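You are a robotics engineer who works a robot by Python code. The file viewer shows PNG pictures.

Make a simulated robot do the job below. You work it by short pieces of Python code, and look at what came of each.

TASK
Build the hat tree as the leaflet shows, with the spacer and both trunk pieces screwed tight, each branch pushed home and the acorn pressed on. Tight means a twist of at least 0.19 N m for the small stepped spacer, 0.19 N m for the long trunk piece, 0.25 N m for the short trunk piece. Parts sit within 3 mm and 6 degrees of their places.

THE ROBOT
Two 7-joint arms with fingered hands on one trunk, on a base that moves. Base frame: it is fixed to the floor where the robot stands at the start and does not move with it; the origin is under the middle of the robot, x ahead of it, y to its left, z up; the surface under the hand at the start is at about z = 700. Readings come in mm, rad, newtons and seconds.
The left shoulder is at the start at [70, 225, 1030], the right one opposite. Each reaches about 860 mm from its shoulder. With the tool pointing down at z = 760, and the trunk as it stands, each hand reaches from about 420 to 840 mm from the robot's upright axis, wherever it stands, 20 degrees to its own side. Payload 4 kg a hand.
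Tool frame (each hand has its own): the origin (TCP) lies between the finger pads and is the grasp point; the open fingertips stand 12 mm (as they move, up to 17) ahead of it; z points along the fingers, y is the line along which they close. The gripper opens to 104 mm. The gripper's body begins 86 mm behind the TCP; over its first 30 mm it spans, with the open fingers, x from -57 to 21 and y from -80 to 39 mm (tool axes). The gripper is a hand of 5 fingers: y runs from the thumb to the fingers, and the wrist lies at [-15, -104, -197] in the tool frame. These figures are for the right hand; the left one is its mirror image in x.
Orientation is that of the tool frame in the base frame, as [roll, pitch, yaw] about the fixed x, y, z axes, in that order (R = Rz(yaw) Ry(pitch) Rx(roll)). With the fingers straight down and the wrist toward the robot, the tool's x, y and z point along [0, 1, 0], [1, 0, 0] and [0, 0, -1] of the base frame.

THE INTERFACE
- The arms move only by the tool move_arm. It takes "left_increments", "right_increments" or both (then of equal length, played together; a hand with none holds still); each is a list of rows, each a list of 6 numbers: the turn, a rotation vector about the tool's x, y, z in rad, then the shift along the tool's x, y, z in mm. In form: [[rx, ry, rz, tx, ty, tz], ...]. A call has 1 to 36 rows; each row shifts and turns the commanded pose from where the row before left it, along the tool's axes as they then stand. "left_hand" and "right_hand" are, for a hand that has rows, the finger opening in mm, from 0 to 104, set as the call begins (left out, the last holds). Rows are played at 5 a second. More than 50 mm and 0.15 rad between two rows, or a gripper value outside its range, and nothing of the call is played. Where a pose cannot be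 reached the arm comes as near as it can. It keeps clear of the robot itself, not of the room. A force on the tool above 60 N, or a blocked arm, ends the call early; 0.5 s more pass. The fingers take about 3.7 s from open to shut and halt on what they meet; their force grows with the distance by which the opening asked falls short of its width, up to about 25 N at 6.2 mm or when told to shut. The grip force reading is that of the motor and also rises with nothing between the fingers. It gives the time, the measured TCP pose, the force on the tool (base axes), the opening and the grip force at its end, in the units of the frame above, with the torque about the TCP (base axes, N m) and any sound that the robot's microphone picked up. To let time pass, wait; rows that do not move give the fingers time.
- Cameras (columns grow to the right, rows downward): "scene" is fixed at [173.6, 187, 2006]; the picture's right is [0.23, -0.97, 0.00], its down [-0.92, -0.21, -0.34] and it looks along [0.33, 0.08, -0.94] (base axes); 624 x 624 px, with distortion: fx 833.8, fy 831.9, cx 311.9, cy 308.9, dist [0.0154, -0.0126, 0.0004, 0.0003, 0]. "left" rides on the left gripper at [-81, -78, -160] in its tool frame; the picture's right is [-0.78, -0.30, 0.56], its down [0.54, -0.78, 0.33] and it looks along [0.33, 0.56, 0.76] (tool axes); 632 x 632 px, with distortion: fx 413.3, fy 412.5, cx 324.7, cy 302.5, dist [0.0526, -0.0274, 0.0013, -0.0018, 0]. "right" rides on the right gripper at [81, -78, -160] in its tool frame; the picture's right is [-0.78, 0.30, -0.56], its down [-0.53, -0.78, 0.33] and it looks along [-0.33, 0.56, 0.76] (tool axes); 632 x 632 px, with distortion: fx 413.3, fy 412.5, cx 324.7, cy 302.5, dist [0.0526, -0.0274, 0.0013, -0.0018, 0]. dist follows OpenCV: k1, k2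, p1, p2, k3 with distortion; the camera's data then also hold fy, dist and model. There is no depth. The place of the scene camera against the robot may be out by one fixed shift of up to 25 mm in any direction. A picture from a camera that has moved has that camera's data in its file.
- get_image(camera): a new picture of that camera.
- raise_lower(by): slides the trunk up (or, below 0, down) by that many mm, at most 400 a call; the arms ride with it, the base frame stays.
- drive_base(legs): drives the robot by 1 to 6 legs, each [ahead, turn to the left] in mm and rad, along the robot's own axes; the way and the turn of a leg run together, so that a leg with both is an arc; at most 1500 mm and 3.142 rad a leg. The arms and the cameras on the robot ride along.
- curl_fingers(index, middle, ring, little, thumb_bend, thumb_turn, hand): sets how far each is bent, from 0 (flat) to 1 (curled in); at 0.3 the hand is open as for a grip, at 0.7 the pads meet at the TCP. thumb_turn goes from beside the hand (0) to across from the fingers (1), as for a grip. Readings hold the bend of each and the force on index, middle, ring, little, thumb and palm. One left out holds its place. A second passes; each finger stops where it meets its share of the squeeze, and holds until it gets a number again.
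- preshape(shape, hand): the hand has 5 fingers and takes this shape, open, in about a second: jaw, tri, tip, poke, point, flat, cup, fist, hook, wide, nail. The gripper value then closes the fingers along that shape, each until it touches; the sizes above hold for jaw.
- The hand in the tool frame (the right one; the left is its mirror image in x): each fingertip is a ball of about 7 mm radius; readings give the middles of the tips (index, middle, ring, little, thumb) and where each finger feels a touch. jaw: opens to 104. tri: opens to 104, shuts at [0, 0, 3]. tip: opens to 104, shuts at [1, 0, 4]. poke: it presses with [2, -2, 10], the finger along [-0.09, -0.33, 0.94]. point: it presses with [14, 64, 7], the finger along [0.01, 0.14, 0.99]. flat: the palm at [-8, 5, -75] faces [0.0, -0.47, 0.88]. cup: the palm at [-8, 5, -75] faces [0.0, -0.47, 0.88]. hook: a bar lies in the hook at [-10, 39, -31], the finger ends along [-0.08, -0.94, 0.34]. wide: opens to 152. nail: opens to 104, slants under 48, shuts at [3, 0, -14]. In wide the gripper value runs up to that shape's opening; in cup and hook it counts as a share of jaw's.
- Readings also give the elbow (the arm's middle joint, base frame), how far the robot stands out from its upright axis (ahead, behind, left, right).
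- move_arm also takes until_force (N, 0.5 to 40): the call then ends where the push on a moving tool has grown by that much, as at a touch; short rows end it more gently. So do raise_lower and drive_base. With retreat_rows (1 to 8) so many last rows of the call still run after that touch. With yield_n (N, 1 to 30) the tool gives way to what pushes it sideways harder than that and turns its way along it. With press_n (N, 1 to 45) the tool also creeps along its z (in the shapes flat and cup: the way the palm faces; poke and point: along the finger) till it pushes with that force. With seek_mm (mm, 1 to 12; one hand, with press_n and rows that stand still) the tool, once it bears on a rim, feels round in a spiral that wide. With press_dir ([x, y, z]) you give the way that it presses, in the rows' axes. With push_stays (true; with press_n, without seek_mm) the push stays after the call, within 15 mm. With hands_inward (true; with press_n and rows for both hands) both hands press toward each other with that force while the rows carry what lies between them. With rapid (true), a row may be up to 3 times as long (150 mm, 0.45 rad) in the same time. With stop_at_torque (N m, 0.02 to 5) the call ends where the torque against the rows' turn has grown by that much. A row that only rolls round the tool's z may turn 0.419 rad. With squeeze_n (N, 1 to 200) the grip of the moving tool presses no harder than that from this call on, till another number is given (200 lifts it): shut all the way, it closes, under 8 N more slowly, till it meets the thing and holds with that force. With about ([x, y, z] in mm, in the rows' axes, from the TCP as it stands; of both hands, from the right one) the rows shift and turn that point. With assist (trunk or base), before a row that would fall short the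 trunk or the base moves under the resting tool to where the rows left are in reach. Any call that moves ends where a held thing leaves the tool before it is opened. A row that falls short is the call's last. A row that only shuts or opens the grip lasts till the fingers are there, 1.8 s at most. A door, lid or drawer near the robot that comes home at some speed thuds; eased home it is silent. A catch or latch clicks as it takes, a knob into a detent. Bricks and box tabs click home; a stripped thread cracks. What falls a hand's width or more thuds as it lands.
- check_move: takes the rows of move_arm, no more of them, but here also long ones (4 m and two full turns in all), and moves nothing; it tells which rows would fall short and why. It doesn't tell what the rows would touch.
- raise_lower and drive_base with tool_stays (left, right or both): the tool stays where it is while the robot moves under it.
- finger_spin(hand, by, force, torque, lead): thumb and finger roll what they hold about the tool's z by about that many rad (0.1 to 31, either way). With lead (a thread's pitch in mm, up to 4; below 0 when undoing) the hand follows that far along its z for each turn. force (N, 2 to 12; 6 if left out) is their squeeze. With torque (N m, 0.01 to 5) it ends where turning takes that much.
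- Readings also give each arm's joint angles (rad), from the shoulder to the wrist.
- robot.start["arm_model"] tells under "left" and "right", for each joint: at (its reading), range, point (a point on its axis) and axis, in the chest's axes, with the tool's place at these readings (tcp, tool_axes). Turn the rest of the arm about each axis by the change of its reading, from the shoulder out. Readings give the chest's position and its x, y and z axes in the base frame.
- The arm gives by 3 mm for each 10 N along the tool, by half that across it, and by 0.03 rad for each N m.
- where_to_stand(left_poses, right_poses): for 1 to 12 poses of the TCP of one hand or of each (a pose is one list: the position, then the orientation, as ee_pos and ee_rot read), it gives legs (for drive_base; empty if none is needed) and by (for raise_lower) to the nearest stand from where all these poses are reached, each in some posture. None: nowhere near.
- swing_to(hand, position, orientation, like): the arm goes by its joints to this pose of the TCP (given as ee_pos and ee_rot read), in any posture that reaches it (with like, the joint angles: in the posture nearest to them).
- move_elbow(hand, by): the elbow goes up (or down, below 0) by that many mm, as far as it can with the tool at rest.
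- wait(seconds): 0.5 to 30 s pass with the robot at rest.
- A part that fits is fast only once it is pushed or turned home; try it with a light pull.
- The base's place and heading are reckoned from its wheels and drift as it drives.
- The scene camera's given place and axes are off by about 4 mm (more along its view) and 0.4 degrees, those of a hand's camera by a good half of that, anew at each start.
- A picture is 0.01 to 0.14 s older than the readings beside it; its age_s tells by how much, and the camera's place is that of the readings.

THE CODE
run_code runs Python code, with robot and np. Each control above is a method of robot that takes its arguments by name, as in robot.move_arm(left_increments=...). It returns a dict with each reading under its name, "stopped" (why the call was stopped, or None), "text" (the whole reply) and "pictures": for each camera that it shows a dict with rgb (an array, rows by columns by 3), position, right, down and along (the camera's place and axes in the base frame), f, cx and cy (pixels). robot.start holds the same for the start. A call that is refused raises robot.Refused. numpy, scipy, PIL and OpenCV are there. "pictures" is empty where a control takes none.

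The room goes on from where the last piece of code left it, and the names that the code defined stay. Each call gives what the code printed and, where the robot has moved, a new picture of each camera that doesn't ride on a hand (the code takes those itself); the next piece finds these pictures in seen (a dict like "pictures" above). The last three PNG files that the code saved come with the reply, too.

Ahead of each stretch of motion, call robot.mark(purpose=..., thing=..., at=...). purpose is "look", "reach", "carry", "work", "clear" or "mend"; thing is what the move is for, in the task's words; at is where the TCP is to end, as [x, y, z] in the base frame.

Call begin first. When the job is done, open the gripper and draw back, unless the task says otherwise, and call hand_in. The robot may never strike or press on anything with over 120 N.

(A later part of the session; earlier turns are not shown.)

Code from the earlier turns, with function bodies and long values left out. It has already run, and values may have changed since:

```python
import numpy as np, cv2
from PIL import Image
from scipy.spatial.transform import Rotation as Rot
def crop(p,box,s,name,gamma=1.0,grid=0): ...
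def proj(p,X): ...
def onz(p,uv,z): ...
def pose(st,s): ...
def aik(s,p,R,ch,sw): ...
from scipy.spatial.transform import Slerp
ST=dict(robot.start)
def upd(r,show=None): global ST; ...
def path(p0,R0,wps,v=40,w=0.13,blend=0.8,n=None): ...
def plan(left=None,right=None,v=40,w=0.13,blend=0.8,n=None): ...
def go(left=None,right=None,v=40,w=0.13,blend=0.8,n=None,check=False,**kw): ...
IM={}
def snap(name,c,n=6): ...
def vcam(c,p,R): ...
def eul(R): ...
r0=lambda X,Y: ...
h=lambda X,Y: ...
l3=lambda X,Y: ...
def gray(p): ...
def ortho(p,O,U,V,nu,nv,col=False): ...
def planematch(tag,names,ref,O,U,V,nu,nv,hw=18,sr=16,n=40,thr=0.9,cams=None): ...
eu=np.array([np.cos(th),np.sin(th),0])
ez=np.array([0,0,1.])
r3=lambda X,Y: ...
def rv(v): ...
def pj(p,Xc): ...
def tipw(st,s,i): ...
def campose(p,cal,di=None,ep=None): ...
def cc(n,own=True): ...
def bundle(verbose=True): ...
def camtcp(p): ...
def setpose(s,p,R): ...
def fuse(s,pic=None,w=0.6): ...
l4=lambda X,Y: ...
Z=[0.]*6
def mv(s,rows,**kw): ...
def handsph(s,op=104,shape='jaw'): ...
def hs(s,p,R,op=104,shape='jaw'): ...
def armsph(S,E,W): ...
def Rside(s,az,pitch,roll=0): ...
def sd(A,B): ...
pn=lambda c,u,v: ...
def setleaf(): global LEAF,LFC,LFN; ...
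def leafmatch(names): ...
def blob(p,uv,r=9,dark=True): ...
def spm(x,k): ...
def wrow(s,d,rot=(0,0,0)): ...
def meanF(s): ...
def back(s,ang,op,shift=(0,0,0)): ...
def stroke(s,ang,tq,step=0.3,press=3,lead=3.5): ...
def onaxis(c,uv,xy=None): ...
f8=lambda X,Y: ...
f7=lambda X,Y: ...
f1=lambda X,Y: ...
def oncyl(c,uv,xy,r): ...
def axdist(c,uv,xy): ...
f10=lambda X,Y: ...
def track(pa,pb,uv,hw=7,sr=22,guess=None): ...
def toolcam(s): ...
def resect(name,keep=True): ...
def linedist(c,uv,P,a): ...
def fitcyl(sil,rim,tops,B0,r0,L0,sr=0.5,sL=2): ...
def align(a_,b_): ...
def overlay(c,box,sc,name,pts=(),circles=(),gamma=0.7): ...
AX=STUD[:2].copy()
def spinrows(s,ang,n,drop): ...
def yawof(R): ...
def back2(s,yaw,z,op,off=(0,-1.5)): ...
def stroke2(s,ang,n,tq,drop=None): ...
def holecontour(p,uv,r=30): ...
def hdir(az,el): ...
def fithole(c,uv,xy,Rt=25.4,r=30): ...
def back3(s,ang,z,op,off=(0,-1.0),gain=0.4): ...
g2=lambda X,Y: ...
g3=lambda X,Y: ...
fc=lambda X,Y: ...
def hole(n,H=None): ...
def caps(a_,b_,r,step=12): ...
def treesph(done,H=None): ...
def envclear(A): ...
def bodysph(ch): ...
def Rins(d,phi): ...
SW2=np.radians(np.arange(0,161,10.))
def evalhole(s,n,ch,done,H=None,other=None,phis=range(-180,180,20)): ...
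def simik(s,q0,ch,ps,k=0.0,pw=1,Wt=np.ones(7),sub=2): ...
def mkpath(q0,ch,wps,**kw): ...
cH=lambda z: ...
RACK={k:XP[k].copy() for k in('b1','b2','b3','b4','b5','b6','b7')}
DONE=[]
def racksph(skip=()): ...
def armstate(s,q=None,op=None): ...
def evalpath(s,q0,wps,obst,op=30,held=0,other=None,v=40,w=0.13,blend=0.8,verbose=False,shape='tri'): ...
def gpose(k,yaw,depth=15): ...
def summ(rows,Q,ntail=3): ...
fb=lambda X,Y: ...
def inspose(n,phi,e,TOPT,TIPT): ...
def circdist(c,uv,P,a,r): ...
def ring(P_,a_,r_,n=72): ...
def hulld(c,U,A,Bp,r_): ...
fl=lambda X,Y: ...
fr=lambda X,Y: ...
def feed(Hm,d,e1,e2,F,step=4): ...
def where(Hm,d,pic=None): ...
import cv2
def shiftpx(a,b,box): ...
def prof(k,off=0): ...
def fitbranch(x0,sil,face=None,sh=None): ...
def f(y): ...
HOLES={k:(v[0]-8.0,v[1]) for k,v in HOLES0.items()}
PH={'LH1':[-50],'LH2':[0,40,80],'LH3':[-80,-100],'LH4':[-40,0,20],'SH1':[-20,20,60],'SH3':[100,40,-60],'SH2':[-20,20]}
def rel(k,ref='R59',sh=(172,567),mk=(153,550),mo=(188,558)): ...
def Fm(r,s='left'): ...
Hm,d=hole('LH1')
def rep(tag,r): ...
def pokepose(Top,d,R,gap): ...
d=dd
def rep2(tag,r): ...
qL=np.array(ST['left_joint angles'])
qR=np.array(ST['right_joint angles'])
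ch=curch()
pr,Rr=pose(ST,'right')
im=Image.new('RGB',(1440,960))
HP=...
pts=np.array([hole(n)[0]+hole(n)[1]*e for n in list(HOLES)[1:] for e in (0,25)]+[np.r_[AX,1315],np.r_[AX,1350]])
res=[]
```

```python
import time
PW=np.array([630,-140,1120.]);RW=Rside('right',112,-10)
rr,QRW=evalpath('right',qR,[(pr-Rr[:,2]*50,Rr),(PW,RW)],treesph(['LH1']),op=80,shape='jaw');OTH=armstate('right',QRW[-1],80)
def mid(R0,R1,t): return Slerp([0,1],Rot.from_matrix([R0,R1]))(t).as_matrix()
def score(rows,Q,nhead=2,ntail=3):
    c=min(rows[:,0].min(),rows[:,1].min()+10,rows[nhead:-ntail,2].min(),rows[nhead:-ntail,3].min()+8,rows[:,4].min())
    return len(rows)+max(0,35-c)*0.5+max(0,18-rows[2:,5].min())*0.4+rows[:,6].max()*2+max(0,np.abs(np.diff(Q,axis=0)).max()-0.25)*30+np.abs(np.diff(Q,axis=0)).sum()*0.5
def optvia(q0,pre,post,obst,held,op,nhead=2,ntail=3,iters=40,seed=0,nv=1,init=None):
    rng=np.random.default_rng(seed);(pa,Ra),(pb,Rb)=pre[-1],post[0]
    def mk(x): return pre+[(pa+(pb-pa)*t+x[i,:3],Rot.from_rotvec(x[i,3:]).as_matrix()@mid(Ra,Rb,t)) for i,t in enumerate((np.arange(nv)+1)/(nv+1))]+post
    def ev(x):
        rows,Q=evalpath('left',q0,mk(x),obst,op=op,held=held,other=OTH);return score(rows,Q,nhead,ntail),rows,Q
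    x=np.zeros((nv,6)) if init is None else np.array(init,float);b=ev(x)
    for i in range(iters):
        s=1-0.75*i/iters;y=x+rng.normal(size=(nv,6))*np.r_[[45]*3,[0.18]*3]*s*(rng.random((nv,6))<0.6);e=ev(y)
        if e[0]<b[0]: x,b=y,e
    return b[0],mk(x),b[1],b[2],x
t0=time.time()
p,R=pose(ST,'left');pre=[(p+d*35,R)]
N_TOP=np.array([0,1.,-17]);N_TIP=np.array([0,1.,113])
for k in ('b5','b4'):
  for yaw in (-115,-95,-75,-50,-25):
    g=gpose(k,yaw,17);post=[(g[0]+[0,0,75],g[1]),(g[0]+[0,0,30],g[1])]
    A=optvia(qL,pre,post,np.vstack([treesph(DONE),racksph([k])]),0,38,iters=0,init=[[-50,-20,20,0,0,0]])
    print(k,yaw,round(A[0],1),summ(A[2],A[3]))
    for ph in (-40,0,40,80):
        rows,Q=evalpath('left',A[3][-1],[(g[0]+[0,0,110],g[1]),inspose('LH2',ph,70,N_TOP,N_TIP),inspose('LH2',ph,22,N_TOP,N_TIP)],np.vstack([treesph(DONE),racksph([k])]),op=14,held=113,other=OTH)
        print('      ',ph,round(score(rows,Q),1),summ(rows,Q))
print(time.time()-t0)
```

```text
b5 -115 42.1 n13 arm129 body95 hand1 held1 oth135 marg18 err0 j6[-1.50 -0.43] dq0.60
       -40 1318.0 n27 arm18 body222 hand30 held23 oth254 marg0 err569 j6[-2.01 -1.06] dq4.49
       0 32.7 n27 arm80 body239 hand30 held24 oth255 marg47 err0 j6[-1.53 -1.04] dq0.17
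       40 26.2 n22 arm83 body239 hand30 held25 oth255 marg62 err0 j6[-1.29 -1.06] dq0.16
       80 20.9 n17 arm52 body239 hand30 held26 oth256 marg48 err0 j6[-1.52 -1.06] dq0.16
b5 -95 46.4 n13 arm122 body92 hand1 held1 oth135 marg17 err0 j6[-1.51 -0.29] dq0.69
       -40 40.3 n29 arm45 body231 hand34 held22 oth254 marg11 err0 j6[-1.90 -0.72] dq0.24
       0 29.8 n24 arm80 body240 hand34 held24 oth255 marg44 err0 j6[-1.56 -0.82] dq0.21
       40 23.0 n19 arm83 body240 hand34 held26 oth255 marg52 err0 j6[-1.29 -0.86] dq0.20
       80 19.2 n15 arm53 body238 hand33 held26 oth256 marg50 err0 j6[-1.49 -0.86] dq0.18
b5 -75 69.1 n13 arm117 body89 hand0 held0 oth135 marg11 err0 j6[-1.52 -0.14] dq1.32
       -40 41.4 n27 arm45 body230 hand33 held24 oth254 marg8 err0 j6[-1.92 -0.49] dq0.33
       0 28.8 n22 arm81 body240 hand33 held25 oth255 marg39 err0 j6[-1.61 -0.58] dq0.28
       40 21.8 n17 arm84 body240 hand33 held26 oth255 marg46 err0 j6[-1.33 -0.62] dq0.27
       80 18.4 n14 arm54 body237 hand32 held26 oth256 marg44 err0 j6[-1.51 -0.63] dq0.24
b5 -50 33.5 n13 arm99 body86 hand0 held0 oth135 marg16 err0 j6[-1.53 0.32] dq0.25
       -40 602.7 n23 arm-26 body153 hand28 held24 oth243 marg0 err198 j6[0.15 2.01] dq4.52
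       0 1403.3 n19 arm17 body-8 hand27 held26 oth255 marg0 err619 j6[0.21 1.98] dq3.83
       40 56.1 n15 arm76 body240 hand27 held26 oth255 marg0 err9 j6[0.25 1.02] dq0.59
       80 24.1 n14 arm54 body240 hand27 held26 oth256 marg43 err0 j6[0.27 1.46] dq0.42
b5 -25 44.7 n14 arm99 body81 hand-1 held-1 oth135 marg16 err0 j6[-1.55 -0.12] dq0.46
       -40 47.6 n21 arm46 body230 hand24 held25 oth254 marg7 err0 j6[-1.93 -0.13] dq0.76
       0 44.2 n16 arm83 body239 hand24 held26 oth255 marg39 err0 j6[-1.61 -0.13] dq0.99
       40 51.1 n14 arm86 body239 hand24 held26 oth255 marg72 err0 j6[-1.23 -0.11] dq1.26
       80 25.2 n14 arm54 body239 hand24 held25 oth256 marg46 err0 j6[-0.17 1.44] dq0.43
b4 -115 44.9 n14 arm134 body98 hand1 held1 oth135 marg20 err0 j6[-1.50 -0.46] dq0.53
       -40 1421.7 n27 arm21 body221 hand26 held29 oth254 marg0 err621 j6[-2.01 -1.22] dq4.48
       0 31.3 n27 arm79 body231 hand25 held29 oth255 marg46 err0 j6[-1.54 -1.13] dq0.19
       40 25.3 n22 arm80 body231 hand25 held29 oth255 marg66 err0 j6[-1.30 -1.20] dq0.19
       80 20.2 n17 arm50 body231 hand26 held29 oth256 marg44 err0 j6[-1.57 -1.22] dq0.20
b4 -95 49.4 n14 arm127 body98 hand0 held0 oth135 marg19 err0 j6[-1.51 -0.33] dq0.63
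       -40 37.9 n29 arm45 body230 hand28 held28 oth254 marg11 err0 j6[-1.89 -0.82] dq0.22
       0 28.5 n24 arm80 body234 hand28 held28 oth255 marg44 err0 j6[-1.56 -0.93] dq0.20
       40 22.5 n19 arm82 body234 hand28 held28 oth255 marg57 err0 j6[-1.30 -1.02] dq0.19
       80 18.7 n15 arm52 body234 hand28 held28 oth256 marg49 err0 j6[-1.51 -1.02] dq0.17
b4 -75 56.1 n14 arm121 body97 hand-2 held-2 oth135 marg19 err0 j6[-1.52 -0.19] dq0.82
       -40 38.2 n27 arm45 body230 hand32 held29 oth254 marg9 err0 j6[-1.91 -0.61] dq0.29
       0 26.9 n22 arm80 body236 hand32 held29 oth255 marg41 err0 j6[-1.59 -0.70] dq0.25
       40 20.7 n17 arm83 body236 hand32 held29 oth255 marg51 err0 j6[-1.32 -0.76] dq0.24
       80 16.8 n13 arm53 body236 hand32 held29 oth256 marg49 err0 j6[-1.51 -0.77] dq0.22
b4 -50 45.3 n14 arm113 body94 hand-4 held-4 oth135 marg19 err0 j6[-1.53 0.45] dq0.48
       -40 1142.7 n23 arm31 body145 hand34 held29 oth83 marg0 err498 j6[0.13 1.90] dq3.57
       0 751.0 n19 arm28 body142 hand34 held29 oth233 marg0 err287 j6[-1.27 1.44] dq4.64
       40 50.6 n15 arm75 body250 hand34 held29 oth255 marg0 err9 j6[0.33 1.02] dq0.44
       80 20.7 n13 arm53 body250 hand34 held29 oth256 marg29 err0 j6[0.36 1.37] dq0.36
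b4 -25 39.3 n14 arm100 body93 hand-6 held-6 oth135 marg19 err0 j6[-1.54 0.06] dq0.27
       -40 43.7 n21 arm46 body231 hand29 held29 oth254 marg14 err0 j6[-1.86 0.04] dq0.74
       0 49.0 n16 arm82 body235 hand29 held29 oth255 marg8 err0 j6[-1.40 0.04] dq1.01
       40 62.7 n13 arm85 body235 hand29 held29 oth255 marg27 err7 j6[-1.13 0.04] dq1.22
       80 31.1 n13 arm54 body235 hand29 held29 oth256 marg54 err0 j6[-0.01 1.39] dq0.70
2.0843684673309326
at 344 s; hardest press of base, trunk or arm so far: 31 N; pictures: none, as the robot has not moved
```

```python
for k in RACK:
    o_=[]
    for yaw in range(-140,61,20):
        g=gpose(k,yaw,17);o=aik('left',g[0],g[1],ch,SW2)
        o_.append('%4d:%3d/%2d'%(yaw,-1 if o is None else o[3].max()*100,sd(hs('left',g[0],g[1],38,'tri'),racksph([k] if k in('b1','b4','b5') else [k,'b1','b4','b5']))))
    print(k,' '.join(o_))
t0=time.time();PL={}
for k,yaw in [('b4',-110),('b4',-95),('b1',0),('b1',20),('b1',-15)]:
    g=gpose(k,yaw,17);post=[(g[0]+[0,0,70],g[1]),(g[0]+[0,0,30],g[1])];ob=np.vstack([treesph(DONE),racksph([k])])
    A=optvia(qL,pre,post,ob,0,38,iters=90,nv=2,init=[[-70,-20,60,0,0,0],[-50,0,60,0,0,0]],nhead=3);PL[k,yaw]=A
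    print(k,yaw,round(A[0],1),summ(A[2],A[3]),A[2][:,2].round())
    r2,Q2=evalpath('left',A[3][-1],[g],ob,op=38);print('   down',summ(r2,Q2,1) if len(r2)>3 else (r2[-1].round(),Q2[-1].round(2)))
    for ph in (0,40,60,80):
        rows,Q=evalpath('left',Q2[-1],[(g[0]+[0,0,110],g[1]),inspose('LH2',ph,70,N_TOP,N_TIP),inspose('LH2',ph,22,N_TOP,N_TIP)],ob,op=14,held=113,other=OTH)
        print('      ',ph,round(score(rows,Q),1),summ(rows,Q))
print(time.time()-t0)
```

```text
b1 -140: -1/16 -120: -1/18 -100: -1/25  -80: -1/32  -60: -1/37  -40: -1/30  -20: 50/22    0: 76/17   20: 88/15   40: 90/17   60: 84/23
b2 -140: -1/-7 -120: -1/ 2 -100: -1/14  -80: -1/24  -60: -1/30  -40: -1/22  -20: 54/11    0: 77/ 0   20: 88/-7   40: 91/ 0   60: 85/12
b3 -140: -1/ 0 -120: -1/12 -100: -1/21  -80: -1/22  -60: -1/15  -40: 60/ 9  -20: 84/ 1    0: 99/-8   20:108/-5   40:110/-7   60:105/ 2
b4 -140: -1/-7 -120: -1/ 3 -100: 51/15  -80: 72/24  -60: 92/31  -40:109/22  -20:123/11    0:112/ 0   20:104/-7   40:104/ 0   60: 90/13
b5 -140: 72/ 0 -120: 76/13 -100: 85/22  -80: 98/22  -60:111/15  -40:118/ 9  -20: 97/ 1    0: 93/-8   20: 94/-5   40: 90/-7   60: 83/ 3
b6 -140: 74/82 -120: 77/91 -100: 85/91  -80: 95/87  -60:107/79  -40:119/79  -20:104/85    0: 90/80   20: 86/81   40: 88/81   60: 84/86
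b4 -110 26.8 n20 arm73 body107 hand7 held7 oth134 marg18 err0 j6[-1.80 -0.89] dq0.27 [  7.  11.  26.  48.  46.  47.  47.  52.  60.  69.  82.  97. 109. 117.
 112.  85.  67.  49.  23.  15.]
   down (array([ 139.,  209.,   10.,   10.,  999.,   40.,    0., 1234.]), array([ 0.53,  0.79, -1.11,  0.43,  2.12, -1.3 , -2.52]))
       0 32.0 n27 arm79 body214 hand13 held29 oth255 marg40 err0 j6[-1.60 -1.15] dq0.26
       40 25.9 n22 arm81 body214 hand13 held29 oth255 marg65 err0 j6[-1.36 -1.25] dq0.26
       60 23.7 n20 arm69 body214 hand13 held29 oth255 marg58 err0 j6[-1.42 -1.25] dq0.26
       80 20.8 n17 arm51 body214 hand13 held29 oth256 marg43 err0 j6[-1.58 -1.25] dq0.26
b4 -95 24.8 n16 arm94 body106 hand2 held2 oth135 marg14 err0 j6[-1.52 -0.72] dq0.25 [  8.   3.  10.  35.  33.  43.  60.  71.  80.  94. 115. 106.  80.  56.
  29.  21.]
   down (array([ 156.,  215.,   18.,   18.,  999.,   54.,    0., 1245.]), array([ 0.46,  0.89, -1.15,  0.6 ,  2.33, -1.13, -2.34]))
       0 29.8 n25 arm80 body219 hand17 held29 oth255 marg40 err0 j6[-1.60 -0.97] dq0.23
       40 23.7 n20 arm82 body219 hand17 held29 oth255 marg63 err0 j6[-1.35 -1.06] dq0.23
       60 21.5 n18 arm71 body219 hand17 held29 oth255 marg62 err0 j6[-1.37 -1.06] dq0.22
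       80 19.5 n16 arm52 body219 hand17 held29 oth256 marg47 err0 j6[-1.53 -1.06] dq0.22
b1 0 26.3 n18 arm113 body93 hand1 held1 oth135 marg8 err0 j6[-1.73 -0.09] dq0.21 [ 8.  1.  9. 35. 60. 64. 58. 57. 61. 71. 89. 98. 79. 73. 82. 79. 55. 44.]
   down (array([ 146.,  229.,   18.,   18.,  999.,   76.,    0., 1276.]), array([ 0.69,  0.94, -1.72,  0.8 ,  1.19,  0.07,  0.64]))
       0 20.8 n14 arm79 body231 hand34 held29 oth255 marg35 err0 j6[-1.65 -0.01] dq0.35
       40 19.7 n13 arm82 body231 hand33 held29 oth255 marg66 err0 j6[-1.35 -0.00] dq0.35
       60 20.9 n13 arm70 body231 hand33 held29 oth255 marg65 err0 j6[-1.35 -0.00] dq0.37
       80 25.2 n14 arm51 body231 hand33 held29 oth256 marg49 err0 j6[-1.52 -0.00] dq0.47
b1 20 28.0 n19 arm113 body95 hand4 held4 oth135 marg7 err0 j6[-1.65 -0.39] dq0.19 [  8.   4.  12.  36.  43.  37.  39.  53.  76. 106. 131. 115. 104.  96.
  94.  96.  82.  54.  42.]
   down (array([ 138.,  220.,   16.,   16.,  999.,   88.,    0., 1255.]), array([ 0.47,  0.93, -1.24,  0.92,  0.31, -0.32,  1.49]))
       0 16.6 n13 arm79 body224 hand33 held28 oth255 marg39 err0 j6[-1.61 -0.35] dq0.25
       40 19.4 n13 arm82 body224 hand32 held28 oth255 marg68 err0 j6[-1.32 -0.35] dq0.33
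       60 21.3 n14 arm70 body224 hand33 held28 oth255 marg67 err0 j6[-1.33 -0.35] dq0.34
       80 25.6 n16 arm51 body224 hand33 held28 oth256 marg50 err0 j6[-1.50 -0.35] dq0.38
b1 -15 29.4 n19 arm119 body98 hand0 held0 oth135 marg8 err0 j6[-1.56 0.26] dq0.19 [  8.   0.   5.  31.  52.  65.  63.  66.  76.  93. 109.  92.  87.  82.
  80.  80.  79.  57.  46.]
   down (array([ 154.,  227.,   21.,   21.,  999.,   59.,    0., 1271.]), array([ 0.75,  0.89, -1.93,  0.62,  0.58,  0.34,  1.2 ]))
       0 1000.1 n16 arm9 body213 hand34 held28 oth255 marg0 err402 j6[0.08 1.82] dq5.13
       40 63.1 n13 arm74 body233 hand35 held28 oth255 marg0 err9 j6[0.14 1.02] dq0.94
       60 29.0 n13 arm70 body233 hand35 held28 oth255 marg5 err0 j6[0.14 1.13] dq0.46
       80 24.2 n13 arm50 body233 hand35 held28 oth256 marg2 err0 j6[0.14 1.39] dq0.28
19.840468883514404
at 344 s; hardest press of base, trunk or arm so far: 31 N; pictures: none, as the robot has not moved
```

```python
p,R=pose(ST,'left');pre=[(p+d*60,R)]
k,yaw='b1',15
g=gpose(k,yaw,17);post=[(g[0]+[0,0,75],g[1]),(g[0]+[0,0,38],g[1])];ob=np.vstack([treesph(DONE),racksph([k])])
best=min((optvia(qL,pre,post,ob,0,38,iters=120,nv=2,init=PL['b1',0][4],nhead=3,seed=s_) for s_ in range(3)),key=lambda A:A[0])
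A=best;print(round(A[0],1),summ(A[2],A[3]));evalpath('left',qL,A[1],ob,op=38,other=OTH,verbose=True);print([w_[0].round() for w_ in A[1]]);print(A[3].round(2))
go(left=A[1],right=[(pr-Rr[:,2]*60,Rr),(PW,RW)],check=True)
pl=plan(A[1],[(pr-Rr[:,2]*60,Rr),(PW,RW)])
print([int(sd(hs('left',*a_,38,'tri'),hs('right',*b_,80,'jaw'))) for a_,b_ in zip(pl['left'],pl['right'])])
```

```text
23.8 n18 arm133 body30 hand6 held6 oth127 marg16 err0 j6[-1.68 -0.34] dq0.17
  arm  135  145  169  202  218  207  187  165  148  137  134  134  133  135  142  153  173  176
 body  111   90   62   33   30   54   82  113  148  185  225  244  244  244  242  240  234  231
 hand    6   25   35   51   53   37   31   41   38   46   73  102   92   86   88   86   61   50
 held    6   25   35   51   53   37   31   41   38   46   73  102   92   86   88   86   61   50
other  134  127  141  170  195  218  232  250  274  294  305  313  326  326  326  326  326  326
 marg   32   25   20   17   16   18   22   27   33   41   51   62   74   88  103  119  111  105
  err    0    0    0    0    0    0    0    0    0    0    0    0    0    0    0    0    0    0
 elbz 1245 1236 1223 1211 1216 1236 1259 1280 1299 1314 1326 1332 1333 1329 1322 1311 1290 1281
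q [ 0.45  1.05 -1.19  1.09  0.41 -0.34  1.32]
[array([ 536.,   28., 1067.]), array([ 462.,   58., 1025.]), array([607., 300., 946.]), array([701., 433., 900.]), array([701., 433., 863.])]
[[ 0.75  0.7  -1.55  2.19  0.04 -1.51  0.15]
 [ 0.74  0.64 -1.55  2.26  0.04 -1.64  0.15]
 [ 0.67  0.64 -1.57  2.31 -0.07 -1.68  0.25]
 [ 0.56  0.69 -1.61  2.34 -0.23 -1.66  0.39]
 [ 0.48  0.77 -1.59  2.34 -0.3  -1.6   0.52]
 [ 0.45  0.88 -1.52  2.33 -0.26 -1.5   0.63]
 [ 0.44  0.98 -1.46  2.29 -0.21 -1.38  0.75]
 [ 0.43  1.07 -1.4   2.24 -0.16 -1.27  0.86]
 [ 0.42  1.14 -1.35  2.18 -0.09 -1.16  0.96]
 [ 0.42  1.19 -1.31  2.09 -0.02 -1.04  1.05]
 [ 0.42  1.23 -1.28  2.    0.05 -0.93  1.12]
 [ 0.43  1.26 -1.25  1.89  0.15 -0.82  1.17]
 [ 0.42  1.26 -1.22  1.77  0.18 -0.72  1.25]
 [ 0.41  1.24 -1.2   1.63  0.23 -0.63  1.31]
 [ 0.42  1.22 -1.18  1.48  0.3  -0.53  1.34]
 [ 0.45  1.17 -1.18  1.32  0.39 -0.45  1.34]
 [ 0.45  1.09 -1.19  1.15  0.42 -0.37  1.33]
 [ 0.45  1.05 -1.19  1.09  0.41 -0.34  1.32]]
18 rows: every row is in reach
left fingertips at the last pose, as now bent (base frame): [[714.0, 428.0, 859.0], [713.0, 446.0, 860.0], [693.0, 457.0, 929.0], [687.0, 468.0, 934.0], [689.0, 431.0, 861.0]]
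right fingertips at the last pose, as now bent (base frame): [[655.0, -127.0, 1126.0], [655.0, -124.0, 1110.0], [654.0, -126.0, 1093.0], [669.0, -129.0, 1076.0], [599.0, -149.0, 1120.0]]
[28, 51, 74, 96, 101, 95, 103, 134, 169, 206, 218, 242, 275, 301, 335, 373, 401, 408]
at 344 s; hardest press of base, trunk or arm so far: 31 N; pictures: scene
```

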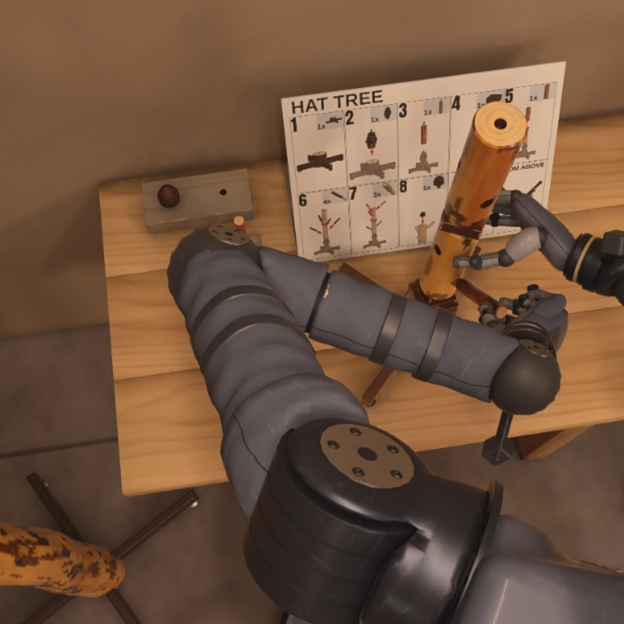

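```python
W=list(A[1]);W[1]=(np.array([482,72,1038.]),W[1][1])
rows,Q=evalpath('left',qL,W,ob,op=38,other=OTH);print(summ(rows,Q),rows[:,2].round())
assert rows[2:-3,2].min()>25
robot.mark(purpose='clear',thing='long branch',at=[float(v) for v in W[0][0]])
upd(robot.move_arm(left_increments=[Z],right_increments=[Z],left_hand=38,right_hand=80))
snap('R74','right',4);print(rel('R74','R69',(404,509),None,(416,499)),ST['left_opening'],ST['right_opening'])
robot.mark(purpose='reach',thing='long branch',at=[float(v) for v in g[0]])
go(left=W,right=[(pr-Rr[:,2]*60,Rr),(PW,RW)])
snap('L75','left');snap('R75','right')
cL=resect('L75')
overlay(cL,(200,200,632,632),3,'a.png',pts=list(RACK.values()),circles=[(RACK['b1'],ez,8)])
crop(IM['R75'],(0,0,632,632),1.5,'b.png',0.8)
```

```text
n18 arm133 body45 hand6 held6 oth127 marg14 err0 j6[-1.66 -0.34] dq0.17 [  7.  26.  28.  34.  34.  27.  31.  37.  35.  48.  76. 101.  93.  87.
  89.  87.  62.  50.]
(np.float64(-0.29), array([0.81, 1.26]), array([7.6, 2. ])) 39.3 82.6
left p [703.1 431.8 862.6] rot [3.141, -0.007, 1.835] F [-0.1, -0.3, 0.4] T [0.0, -0.01, 0.01] open 39.6 ff [0.1, 0.0, 0.1, 0.0, 0.0, 0.0] 
   q [0.496, 1.058, -1.26, 1.096, 0.382, -0.346, 1.395] elb [386.8, 447.5, 1287.3]
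right p [ 631.1 -141.4 1120.8] rot [0.012, -1.397, -1.201] F [0.5, 0.2, -0.2] T [-0.01, -0.01, 0.02] open 82.6 ff [0.0, 0.0, 0.0, 0.1, 0.0, 0.0] 
   q [0.555, 0.283, -0.607, 0.887, 2.351, -1.302, -0.241] elb [308.9, -361.4, 1175.8]
   t 349.4 chest [126.7, -13.1, 1439.2] stopped None ["left joints allow a turn about the tool's z of: [1.047, -1.745]", "right joints allow a turn about the tool's z of: [1.92, -0.524]", 'hardest press of base, trunk or arm so far: 31 N', 'stops so far: 1']
   err left [ 1.79  -1.333 -0.4  ] [0.007 0.001 0.002]
   err right [ 1.1 -1.4  0.8] [ 0.    -0.002 -0.002]
lf {'L75': 6}
L75 6 [ 0.1 -0.9 -0.8 -0.3 -0.3 -0.7]
at 349 s; hardest press of base, trunk or arm so far: 31 N; pictures: scene, a.png, b.png
```

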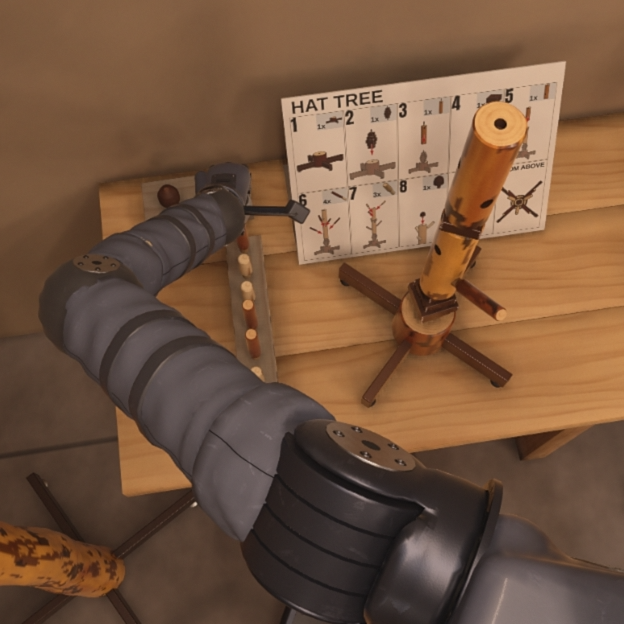

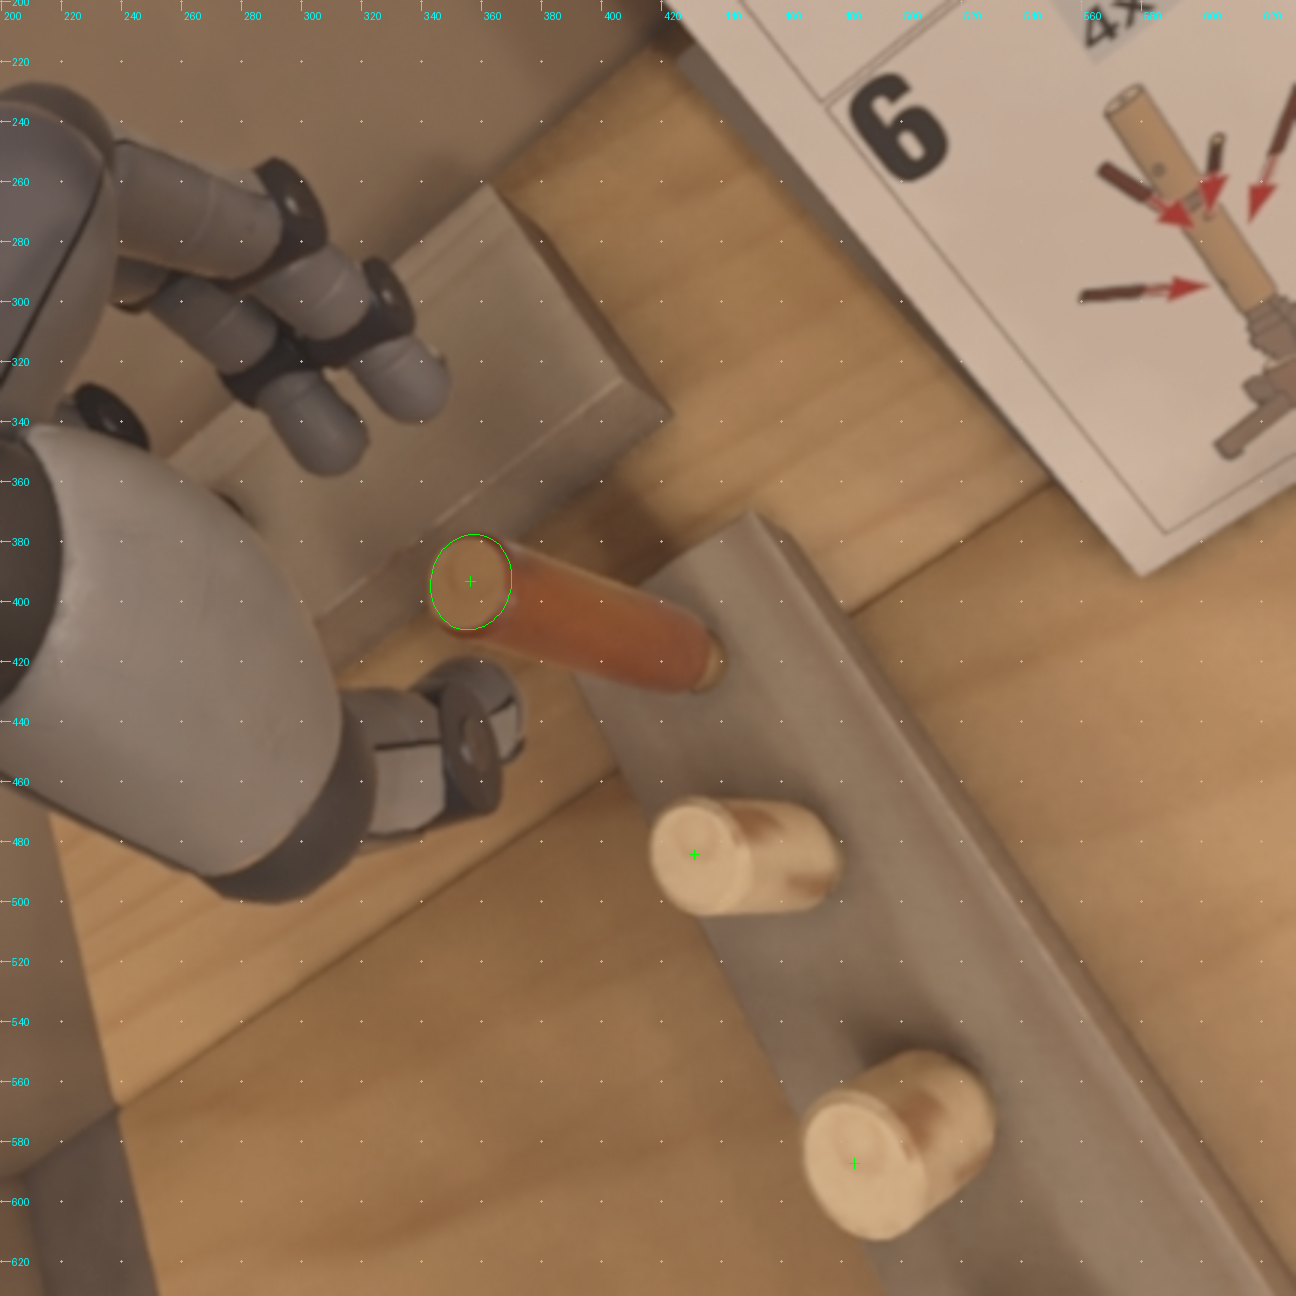

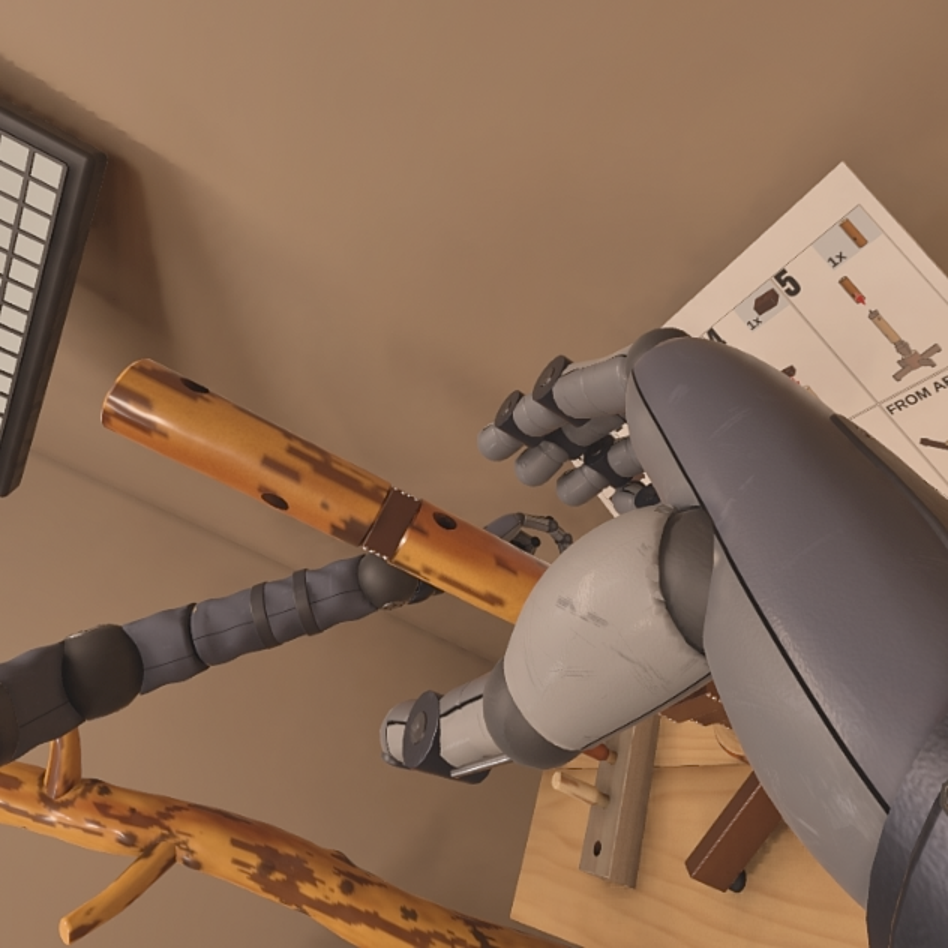

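```python
def pick(k,yaw,uv,pic,lift=60,depth=17):
    p,R=fuse('left',IM[pic]);c=cc(pic);Tt=onz(c,uv,RACK[k][2]);print('top',Tt.round(1),(Tt-RACK[k]).round(1))
    Tc=onz(toolcam('left'),uv,(R.T@(Tt-p))[2]);print('in tool',Tc.round(1))
    mvv=R@(Tc-np.array([0,0.3,-depth]))
    robot.mark(purpose='reach',thing=('long' if RACK[k][2]>820 else 'short')+' branch',at=[float(v) for v in p+mvv])
    upd(robot.move_arm(left_increments=[wrow('left',mvv*[.5,.5,.3]),wrow('left',mvv*[.5,.5,.45]),wrow('left',mvv*[0,0,.25])],left_hand=32))
    snap(pic+'d','left',3)
    r=mv('left',[Z],left_hand=3,squeeze_n=14);print(ST['left_fingertips'])
    snap(pic+'g','left',3)
    ff=ST['left_finger forces']
    if min(ff[0],ff[1])>1.5 and ff[4]>5:
        robot.mark(purpose='carry',thing=('long' if RACK[k][2]>820 else 'short')+' branch',at=[float(v) for v in p+mvv+[0,0,lift]])
        r=mv('left',[wrow('left',[0,0,lift*f_]) for f_ in (.08,.16,.24,.32,.2)]);print(ST['left_fingertips'])
    snap(pic+'u','left',6)
    crop(IM[pic+'u'],(280,320,460,450),7,'a.png',0.7,grid=10)
pick('b1',15,(356,393.2),'L75')
```

```text
top [701.4 433.3 842. ] [0.1 0.2 0. ]
in tool [ 2.7 -1.6 21.6]
left p [700.2 434.5 823.4] rot [3.139, -0.007, 1.835] F [-0.1, 0.1, -1.0] T [0.01, -0.03, -0.02] open 8.8 ff [8.0, 7.4, 0.0, 0.1, 12.6, 0.0] 
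   q [0.457, 0.942, -1.23, 0.908, 0.332, -0.255, 1.398] elb [390.4, 424.4, 1255.3]
   t 352.0 chest [126.9, -13.2, 1439.2] stopped None ['left_mean force: [0.08, 0.44, 0.15]', 'left_touch: [[-6.3, 9.2, 3.8], [4.7, 7.9, 6.2], -, -, [-1.1, -6.2, 3.1]]', 'right_mean force: [0.02, 0.16, -0.07]', "left joints allow a turn about the tool's z of: [0.698, -1.396]", 'hardest press of base, trunk or arm so far: 31 N', 'stops so far: 1']
[[-10.3, 13.3, 3.7], [9.3, 11.3, 3.9], [24.5, -7.3, -60.1], [35.5, -8.0, -65.5], [-1.1, -11.8, 2.9]]
left p [699.1 435.7 885.4] rot [3.141, -0.007, 1.835] F [-1.1, -0.3, 0.0] T [0.0, 0.04, 0.01] open 8.8 ff [7.4, 6.2, 0.0, 0.1, 12.6, 0.0] 
   q [0.504, 1.127, -1.272, 1.194, 0.393, -0.377, 1.41] elb [379.7, 460.8, 1304.8]
   t 353.7 chest [127.1, -13.1, 1439.6] stopped None ['left_touch: [[-6.6, 8.4, 3.8], [6.2, 7.5, 4.4], -, -, [-1.3, -6.6, 2.9]]', "left joints allow a turn about the tool's z of: [1.222, -1.92]", 'hardest press of base, trunk or arm so far: 31 N', 'stops so far: 1']
[[-8.6, 12.9, 3.6], [9.3, 11.3, 3.9], [24.3, -3.8, -65.9], [37.3, -4.5, -71.0], [0.3, -12.0, 2.8]]
at 354 s; hardest press of base, trunk or arm so far: 31 N; pictures: scene, a.png
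```

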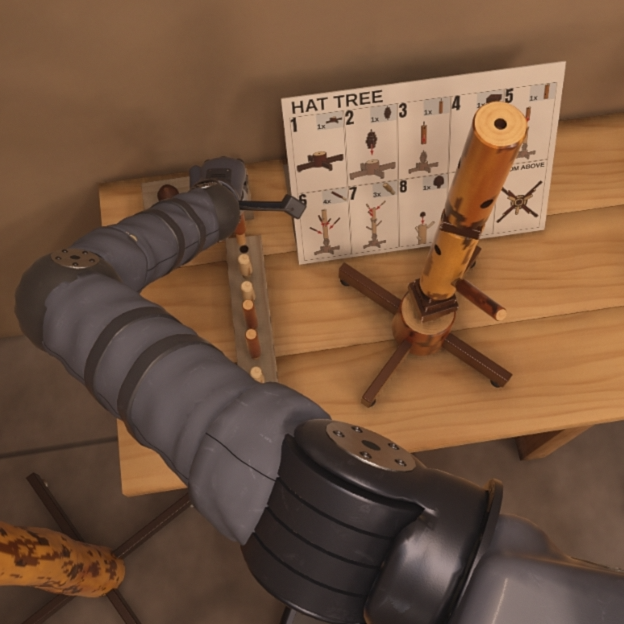

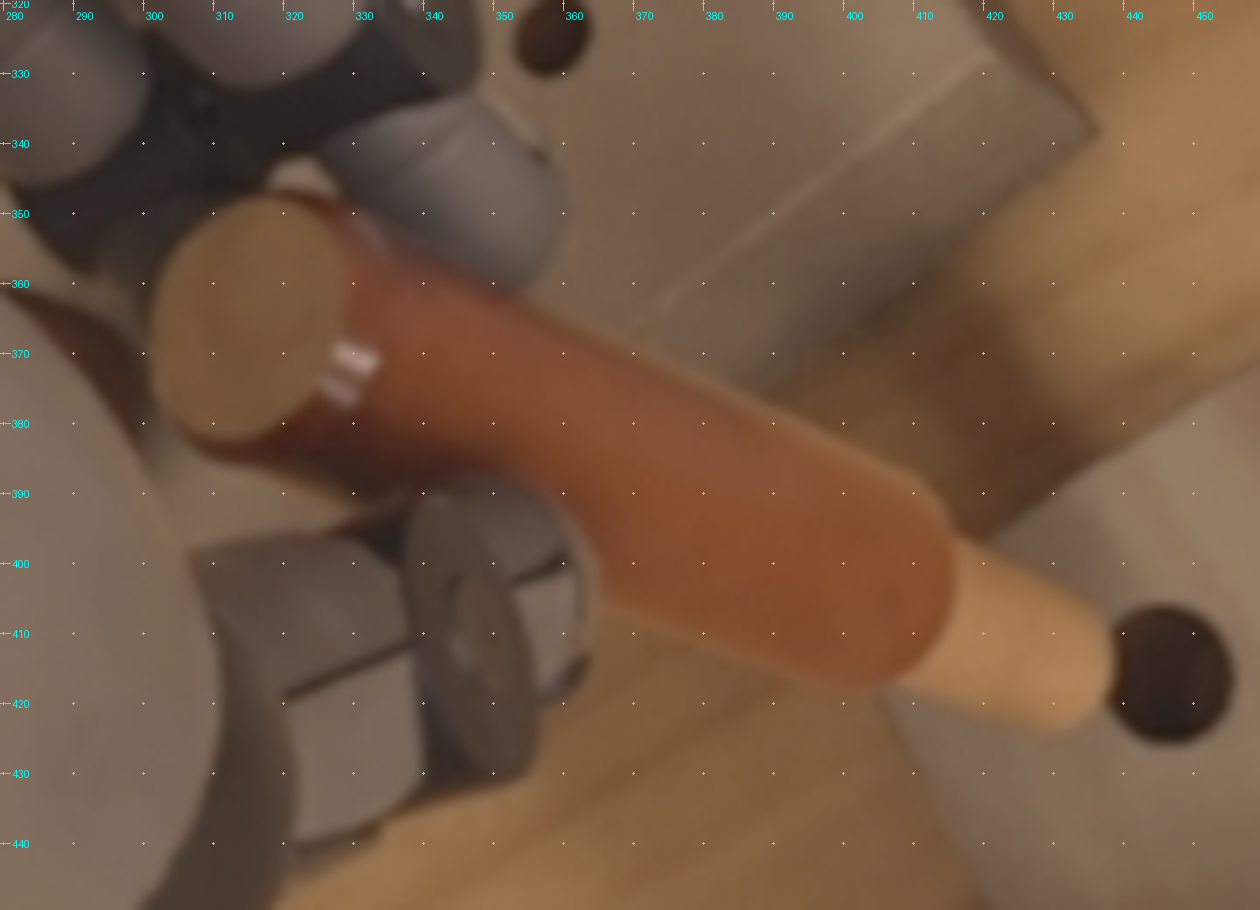

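```python
tc=toolcam('left');del RACK['b1']
TOPT=onz(tc,(315.2,365),-17.5);TIPT=onz(tc,(428.6,414.2),111.5);print(TOPT,TIPT)
EL=np.radians(41.5)
def plancarry(n,phis,lift=45,e=22,iters=50,nv=1,init=None):
    q=np.array(ST['left_joint angles']);p,R=pose(ST,'left');ob=np.vstack([treesph(DONE),racksph()]);out={}
    for ph in phis:
        A=optvia(q,[(p+[0,0,lift],R)],[inspose(n,ph,e+40,TOPT,TIPT),inspose(n,ph,e,TOPT,TIPT)],ob,TIPT[2],14,nhead=1,iters=iters,nv=nv,init=init)
        r2,Q2=evalpath('left',A[3][-1],[inspose(n,ph,-32,TOPT,TIPT)],ob,op=36,other=OTH,v=15)
        print(ph,round(A[0],1),summ(A[2],A[3]),'| in:',r2.min(0).round()[:6],r2[:,6].max().round(),Q2[-1].round(2));out[ph]=A
    return out
C=plancarry('LH2',(0,15,30,45))
```

```text
[ -1.176   2.95  -17.5  ] [ -1.385  -2.327 111.5  ]
0 14.5 n12 arm101 body241 hand76 held26 oth257 marg43 err0 j6[-1.57 -0.40] dq0.16 | in: [ 80. 245.  28.  28. 263.  47.] 0.0 [ 1.04  0.88 -1.24  1.3   1.43 -1.45  1.29]
15 13.6 n11 arm107 body241 hand76 held26 oth257 marg61 err0 j6[-1.40 -0.40] dq0.24 | in: [ 94. 247.  29.  29. 268.  64.] 0.0 [ 1.    0.96 -1.22  1.35  1.51 -1.27  1.05]
30 14.5 n11 arm107 body241 hand78 held26 oth257 marg74 err0 j6[-1.26 -0.40] dq0.28 | in: [112. 248.  32.  32. 274.  79.] 0.0 [ 0.95  1.01 -1.21  1.36  1.64 -1.12  0.75]
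45 15.0 n12 arm102 body241 hand80 held26 oth256 marg81 err0 j6[-1.19 -0.40] dq0.23 | in: [123. 246.  37.  37. 271.  87.] 0.0 [ 0.88  1.02 -1.14  1.32  1.8  -1.03  0.39]
at 354 s; hardest press of base, trunk or arm so far: 31 N; pictures: none, as the robot has not moved
```

```python
def envpath(W,held=0,op=30):
    ps=path(*pose(ST,'left'),W);return [int(envclear(np.vstack([hs('left',p_,R_,op,'tri'),caps(p_,p_+R_[:,2]*max(held,1),8)]))) for p_,R_ in ps]
def leafpath(W,held=0):
    ps=path(*pose(ST,'left'),W);nn=np.array([-265,155])/np.hypot(265,155);o=[]
    for p_,R_ in ps:
        S=np.vstack([hs('left',p_,R_,30,'tri'),caps(p_,p_+R_[:,2]*max(held,1),8)]);o.append(int(((S[:,:2]@eu[:2]-790)*nn[0]+(S[:,2]-702)*nn[1]-S[:,3]).min()))
    return o
W=C[15][1];print(envpath(W,112),leafpath(W,112));assert min(leafpath(W,112))>8
def carry(n,W,tag,**kw):
    global Hm,d
    Hm,d=hole(n)
    robot.mark(purpose='carry',thing=('long' if n[0]=='L' else 'short')+' branch',at=[float(v) for v in W[-1][0]-d*50])
    go(left=W,**kw);look(tag)
def look(tag):
    snap('L'+tag,'left',10);snap('R'+tag,'right',6);c=resect('L'+tag);p,R=fuse('left',IM['L'+tag])
    overlay(c,(280,320,480,460),7,'a.png',pts=[Hm,Hm+d*22,p+R@TIPT,p+R@TOPT])
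    crop(IM['R'+tag],(0,100,480,480),2.5,'b.png',0.8);where(Hm,d,IM['L'+tag])
carry('LH2',W,'76')
```

```text
[28, 59, 52, 76, 97, 108, 119, 121, 107, 117, 125] [20, 39, 63, 86, 109, 118, 128, 138, 149, 160, 164]
left p [ 735.4  208.9 1099. ] rot [-2.351, 0.197, 2.119] F [-0.1, -0.1, -0.3] T [-0.01, -0.01, 0.01] open 8.9 ff [9.1, 6.7, 0.0, 0.0, 13.6, 0.0] 
   q [1.065, 0.937, -1.164, 1.218, 1.534, -1.379, 0.939] elb [477.4, 404.3, 1343.2]
   t 356.9 chest [127.0, -13.2, 1439.6] stopped None ['left_touch: [[-6.7, 8.8, 4.6], [6.0, 7.4, 5.2], -, -, [-1.1, -6.6, 3.3]]', "left joints allow a turn about the tool's z of: [1.571, -1.222]", 'hardest press of base, trunk or arm so far: 31 N', 'stops so far: 1']
   err left [ 0.787  1.712 -0.344] [-0.004  0.    -0.002]
lf {'L76': 37}
L76 37 [-1.4 -1.   0.6 -1.  -0.2  1.1]
e 23.4 lat [ 0.9  0.5 -1.2] Fax -0.3 Flat [ 0.1  0.1 -0.1]
at 357 s; hardest press of base, trunk or arm so far: 31 N; pictures: scene, a.png, b.png
```

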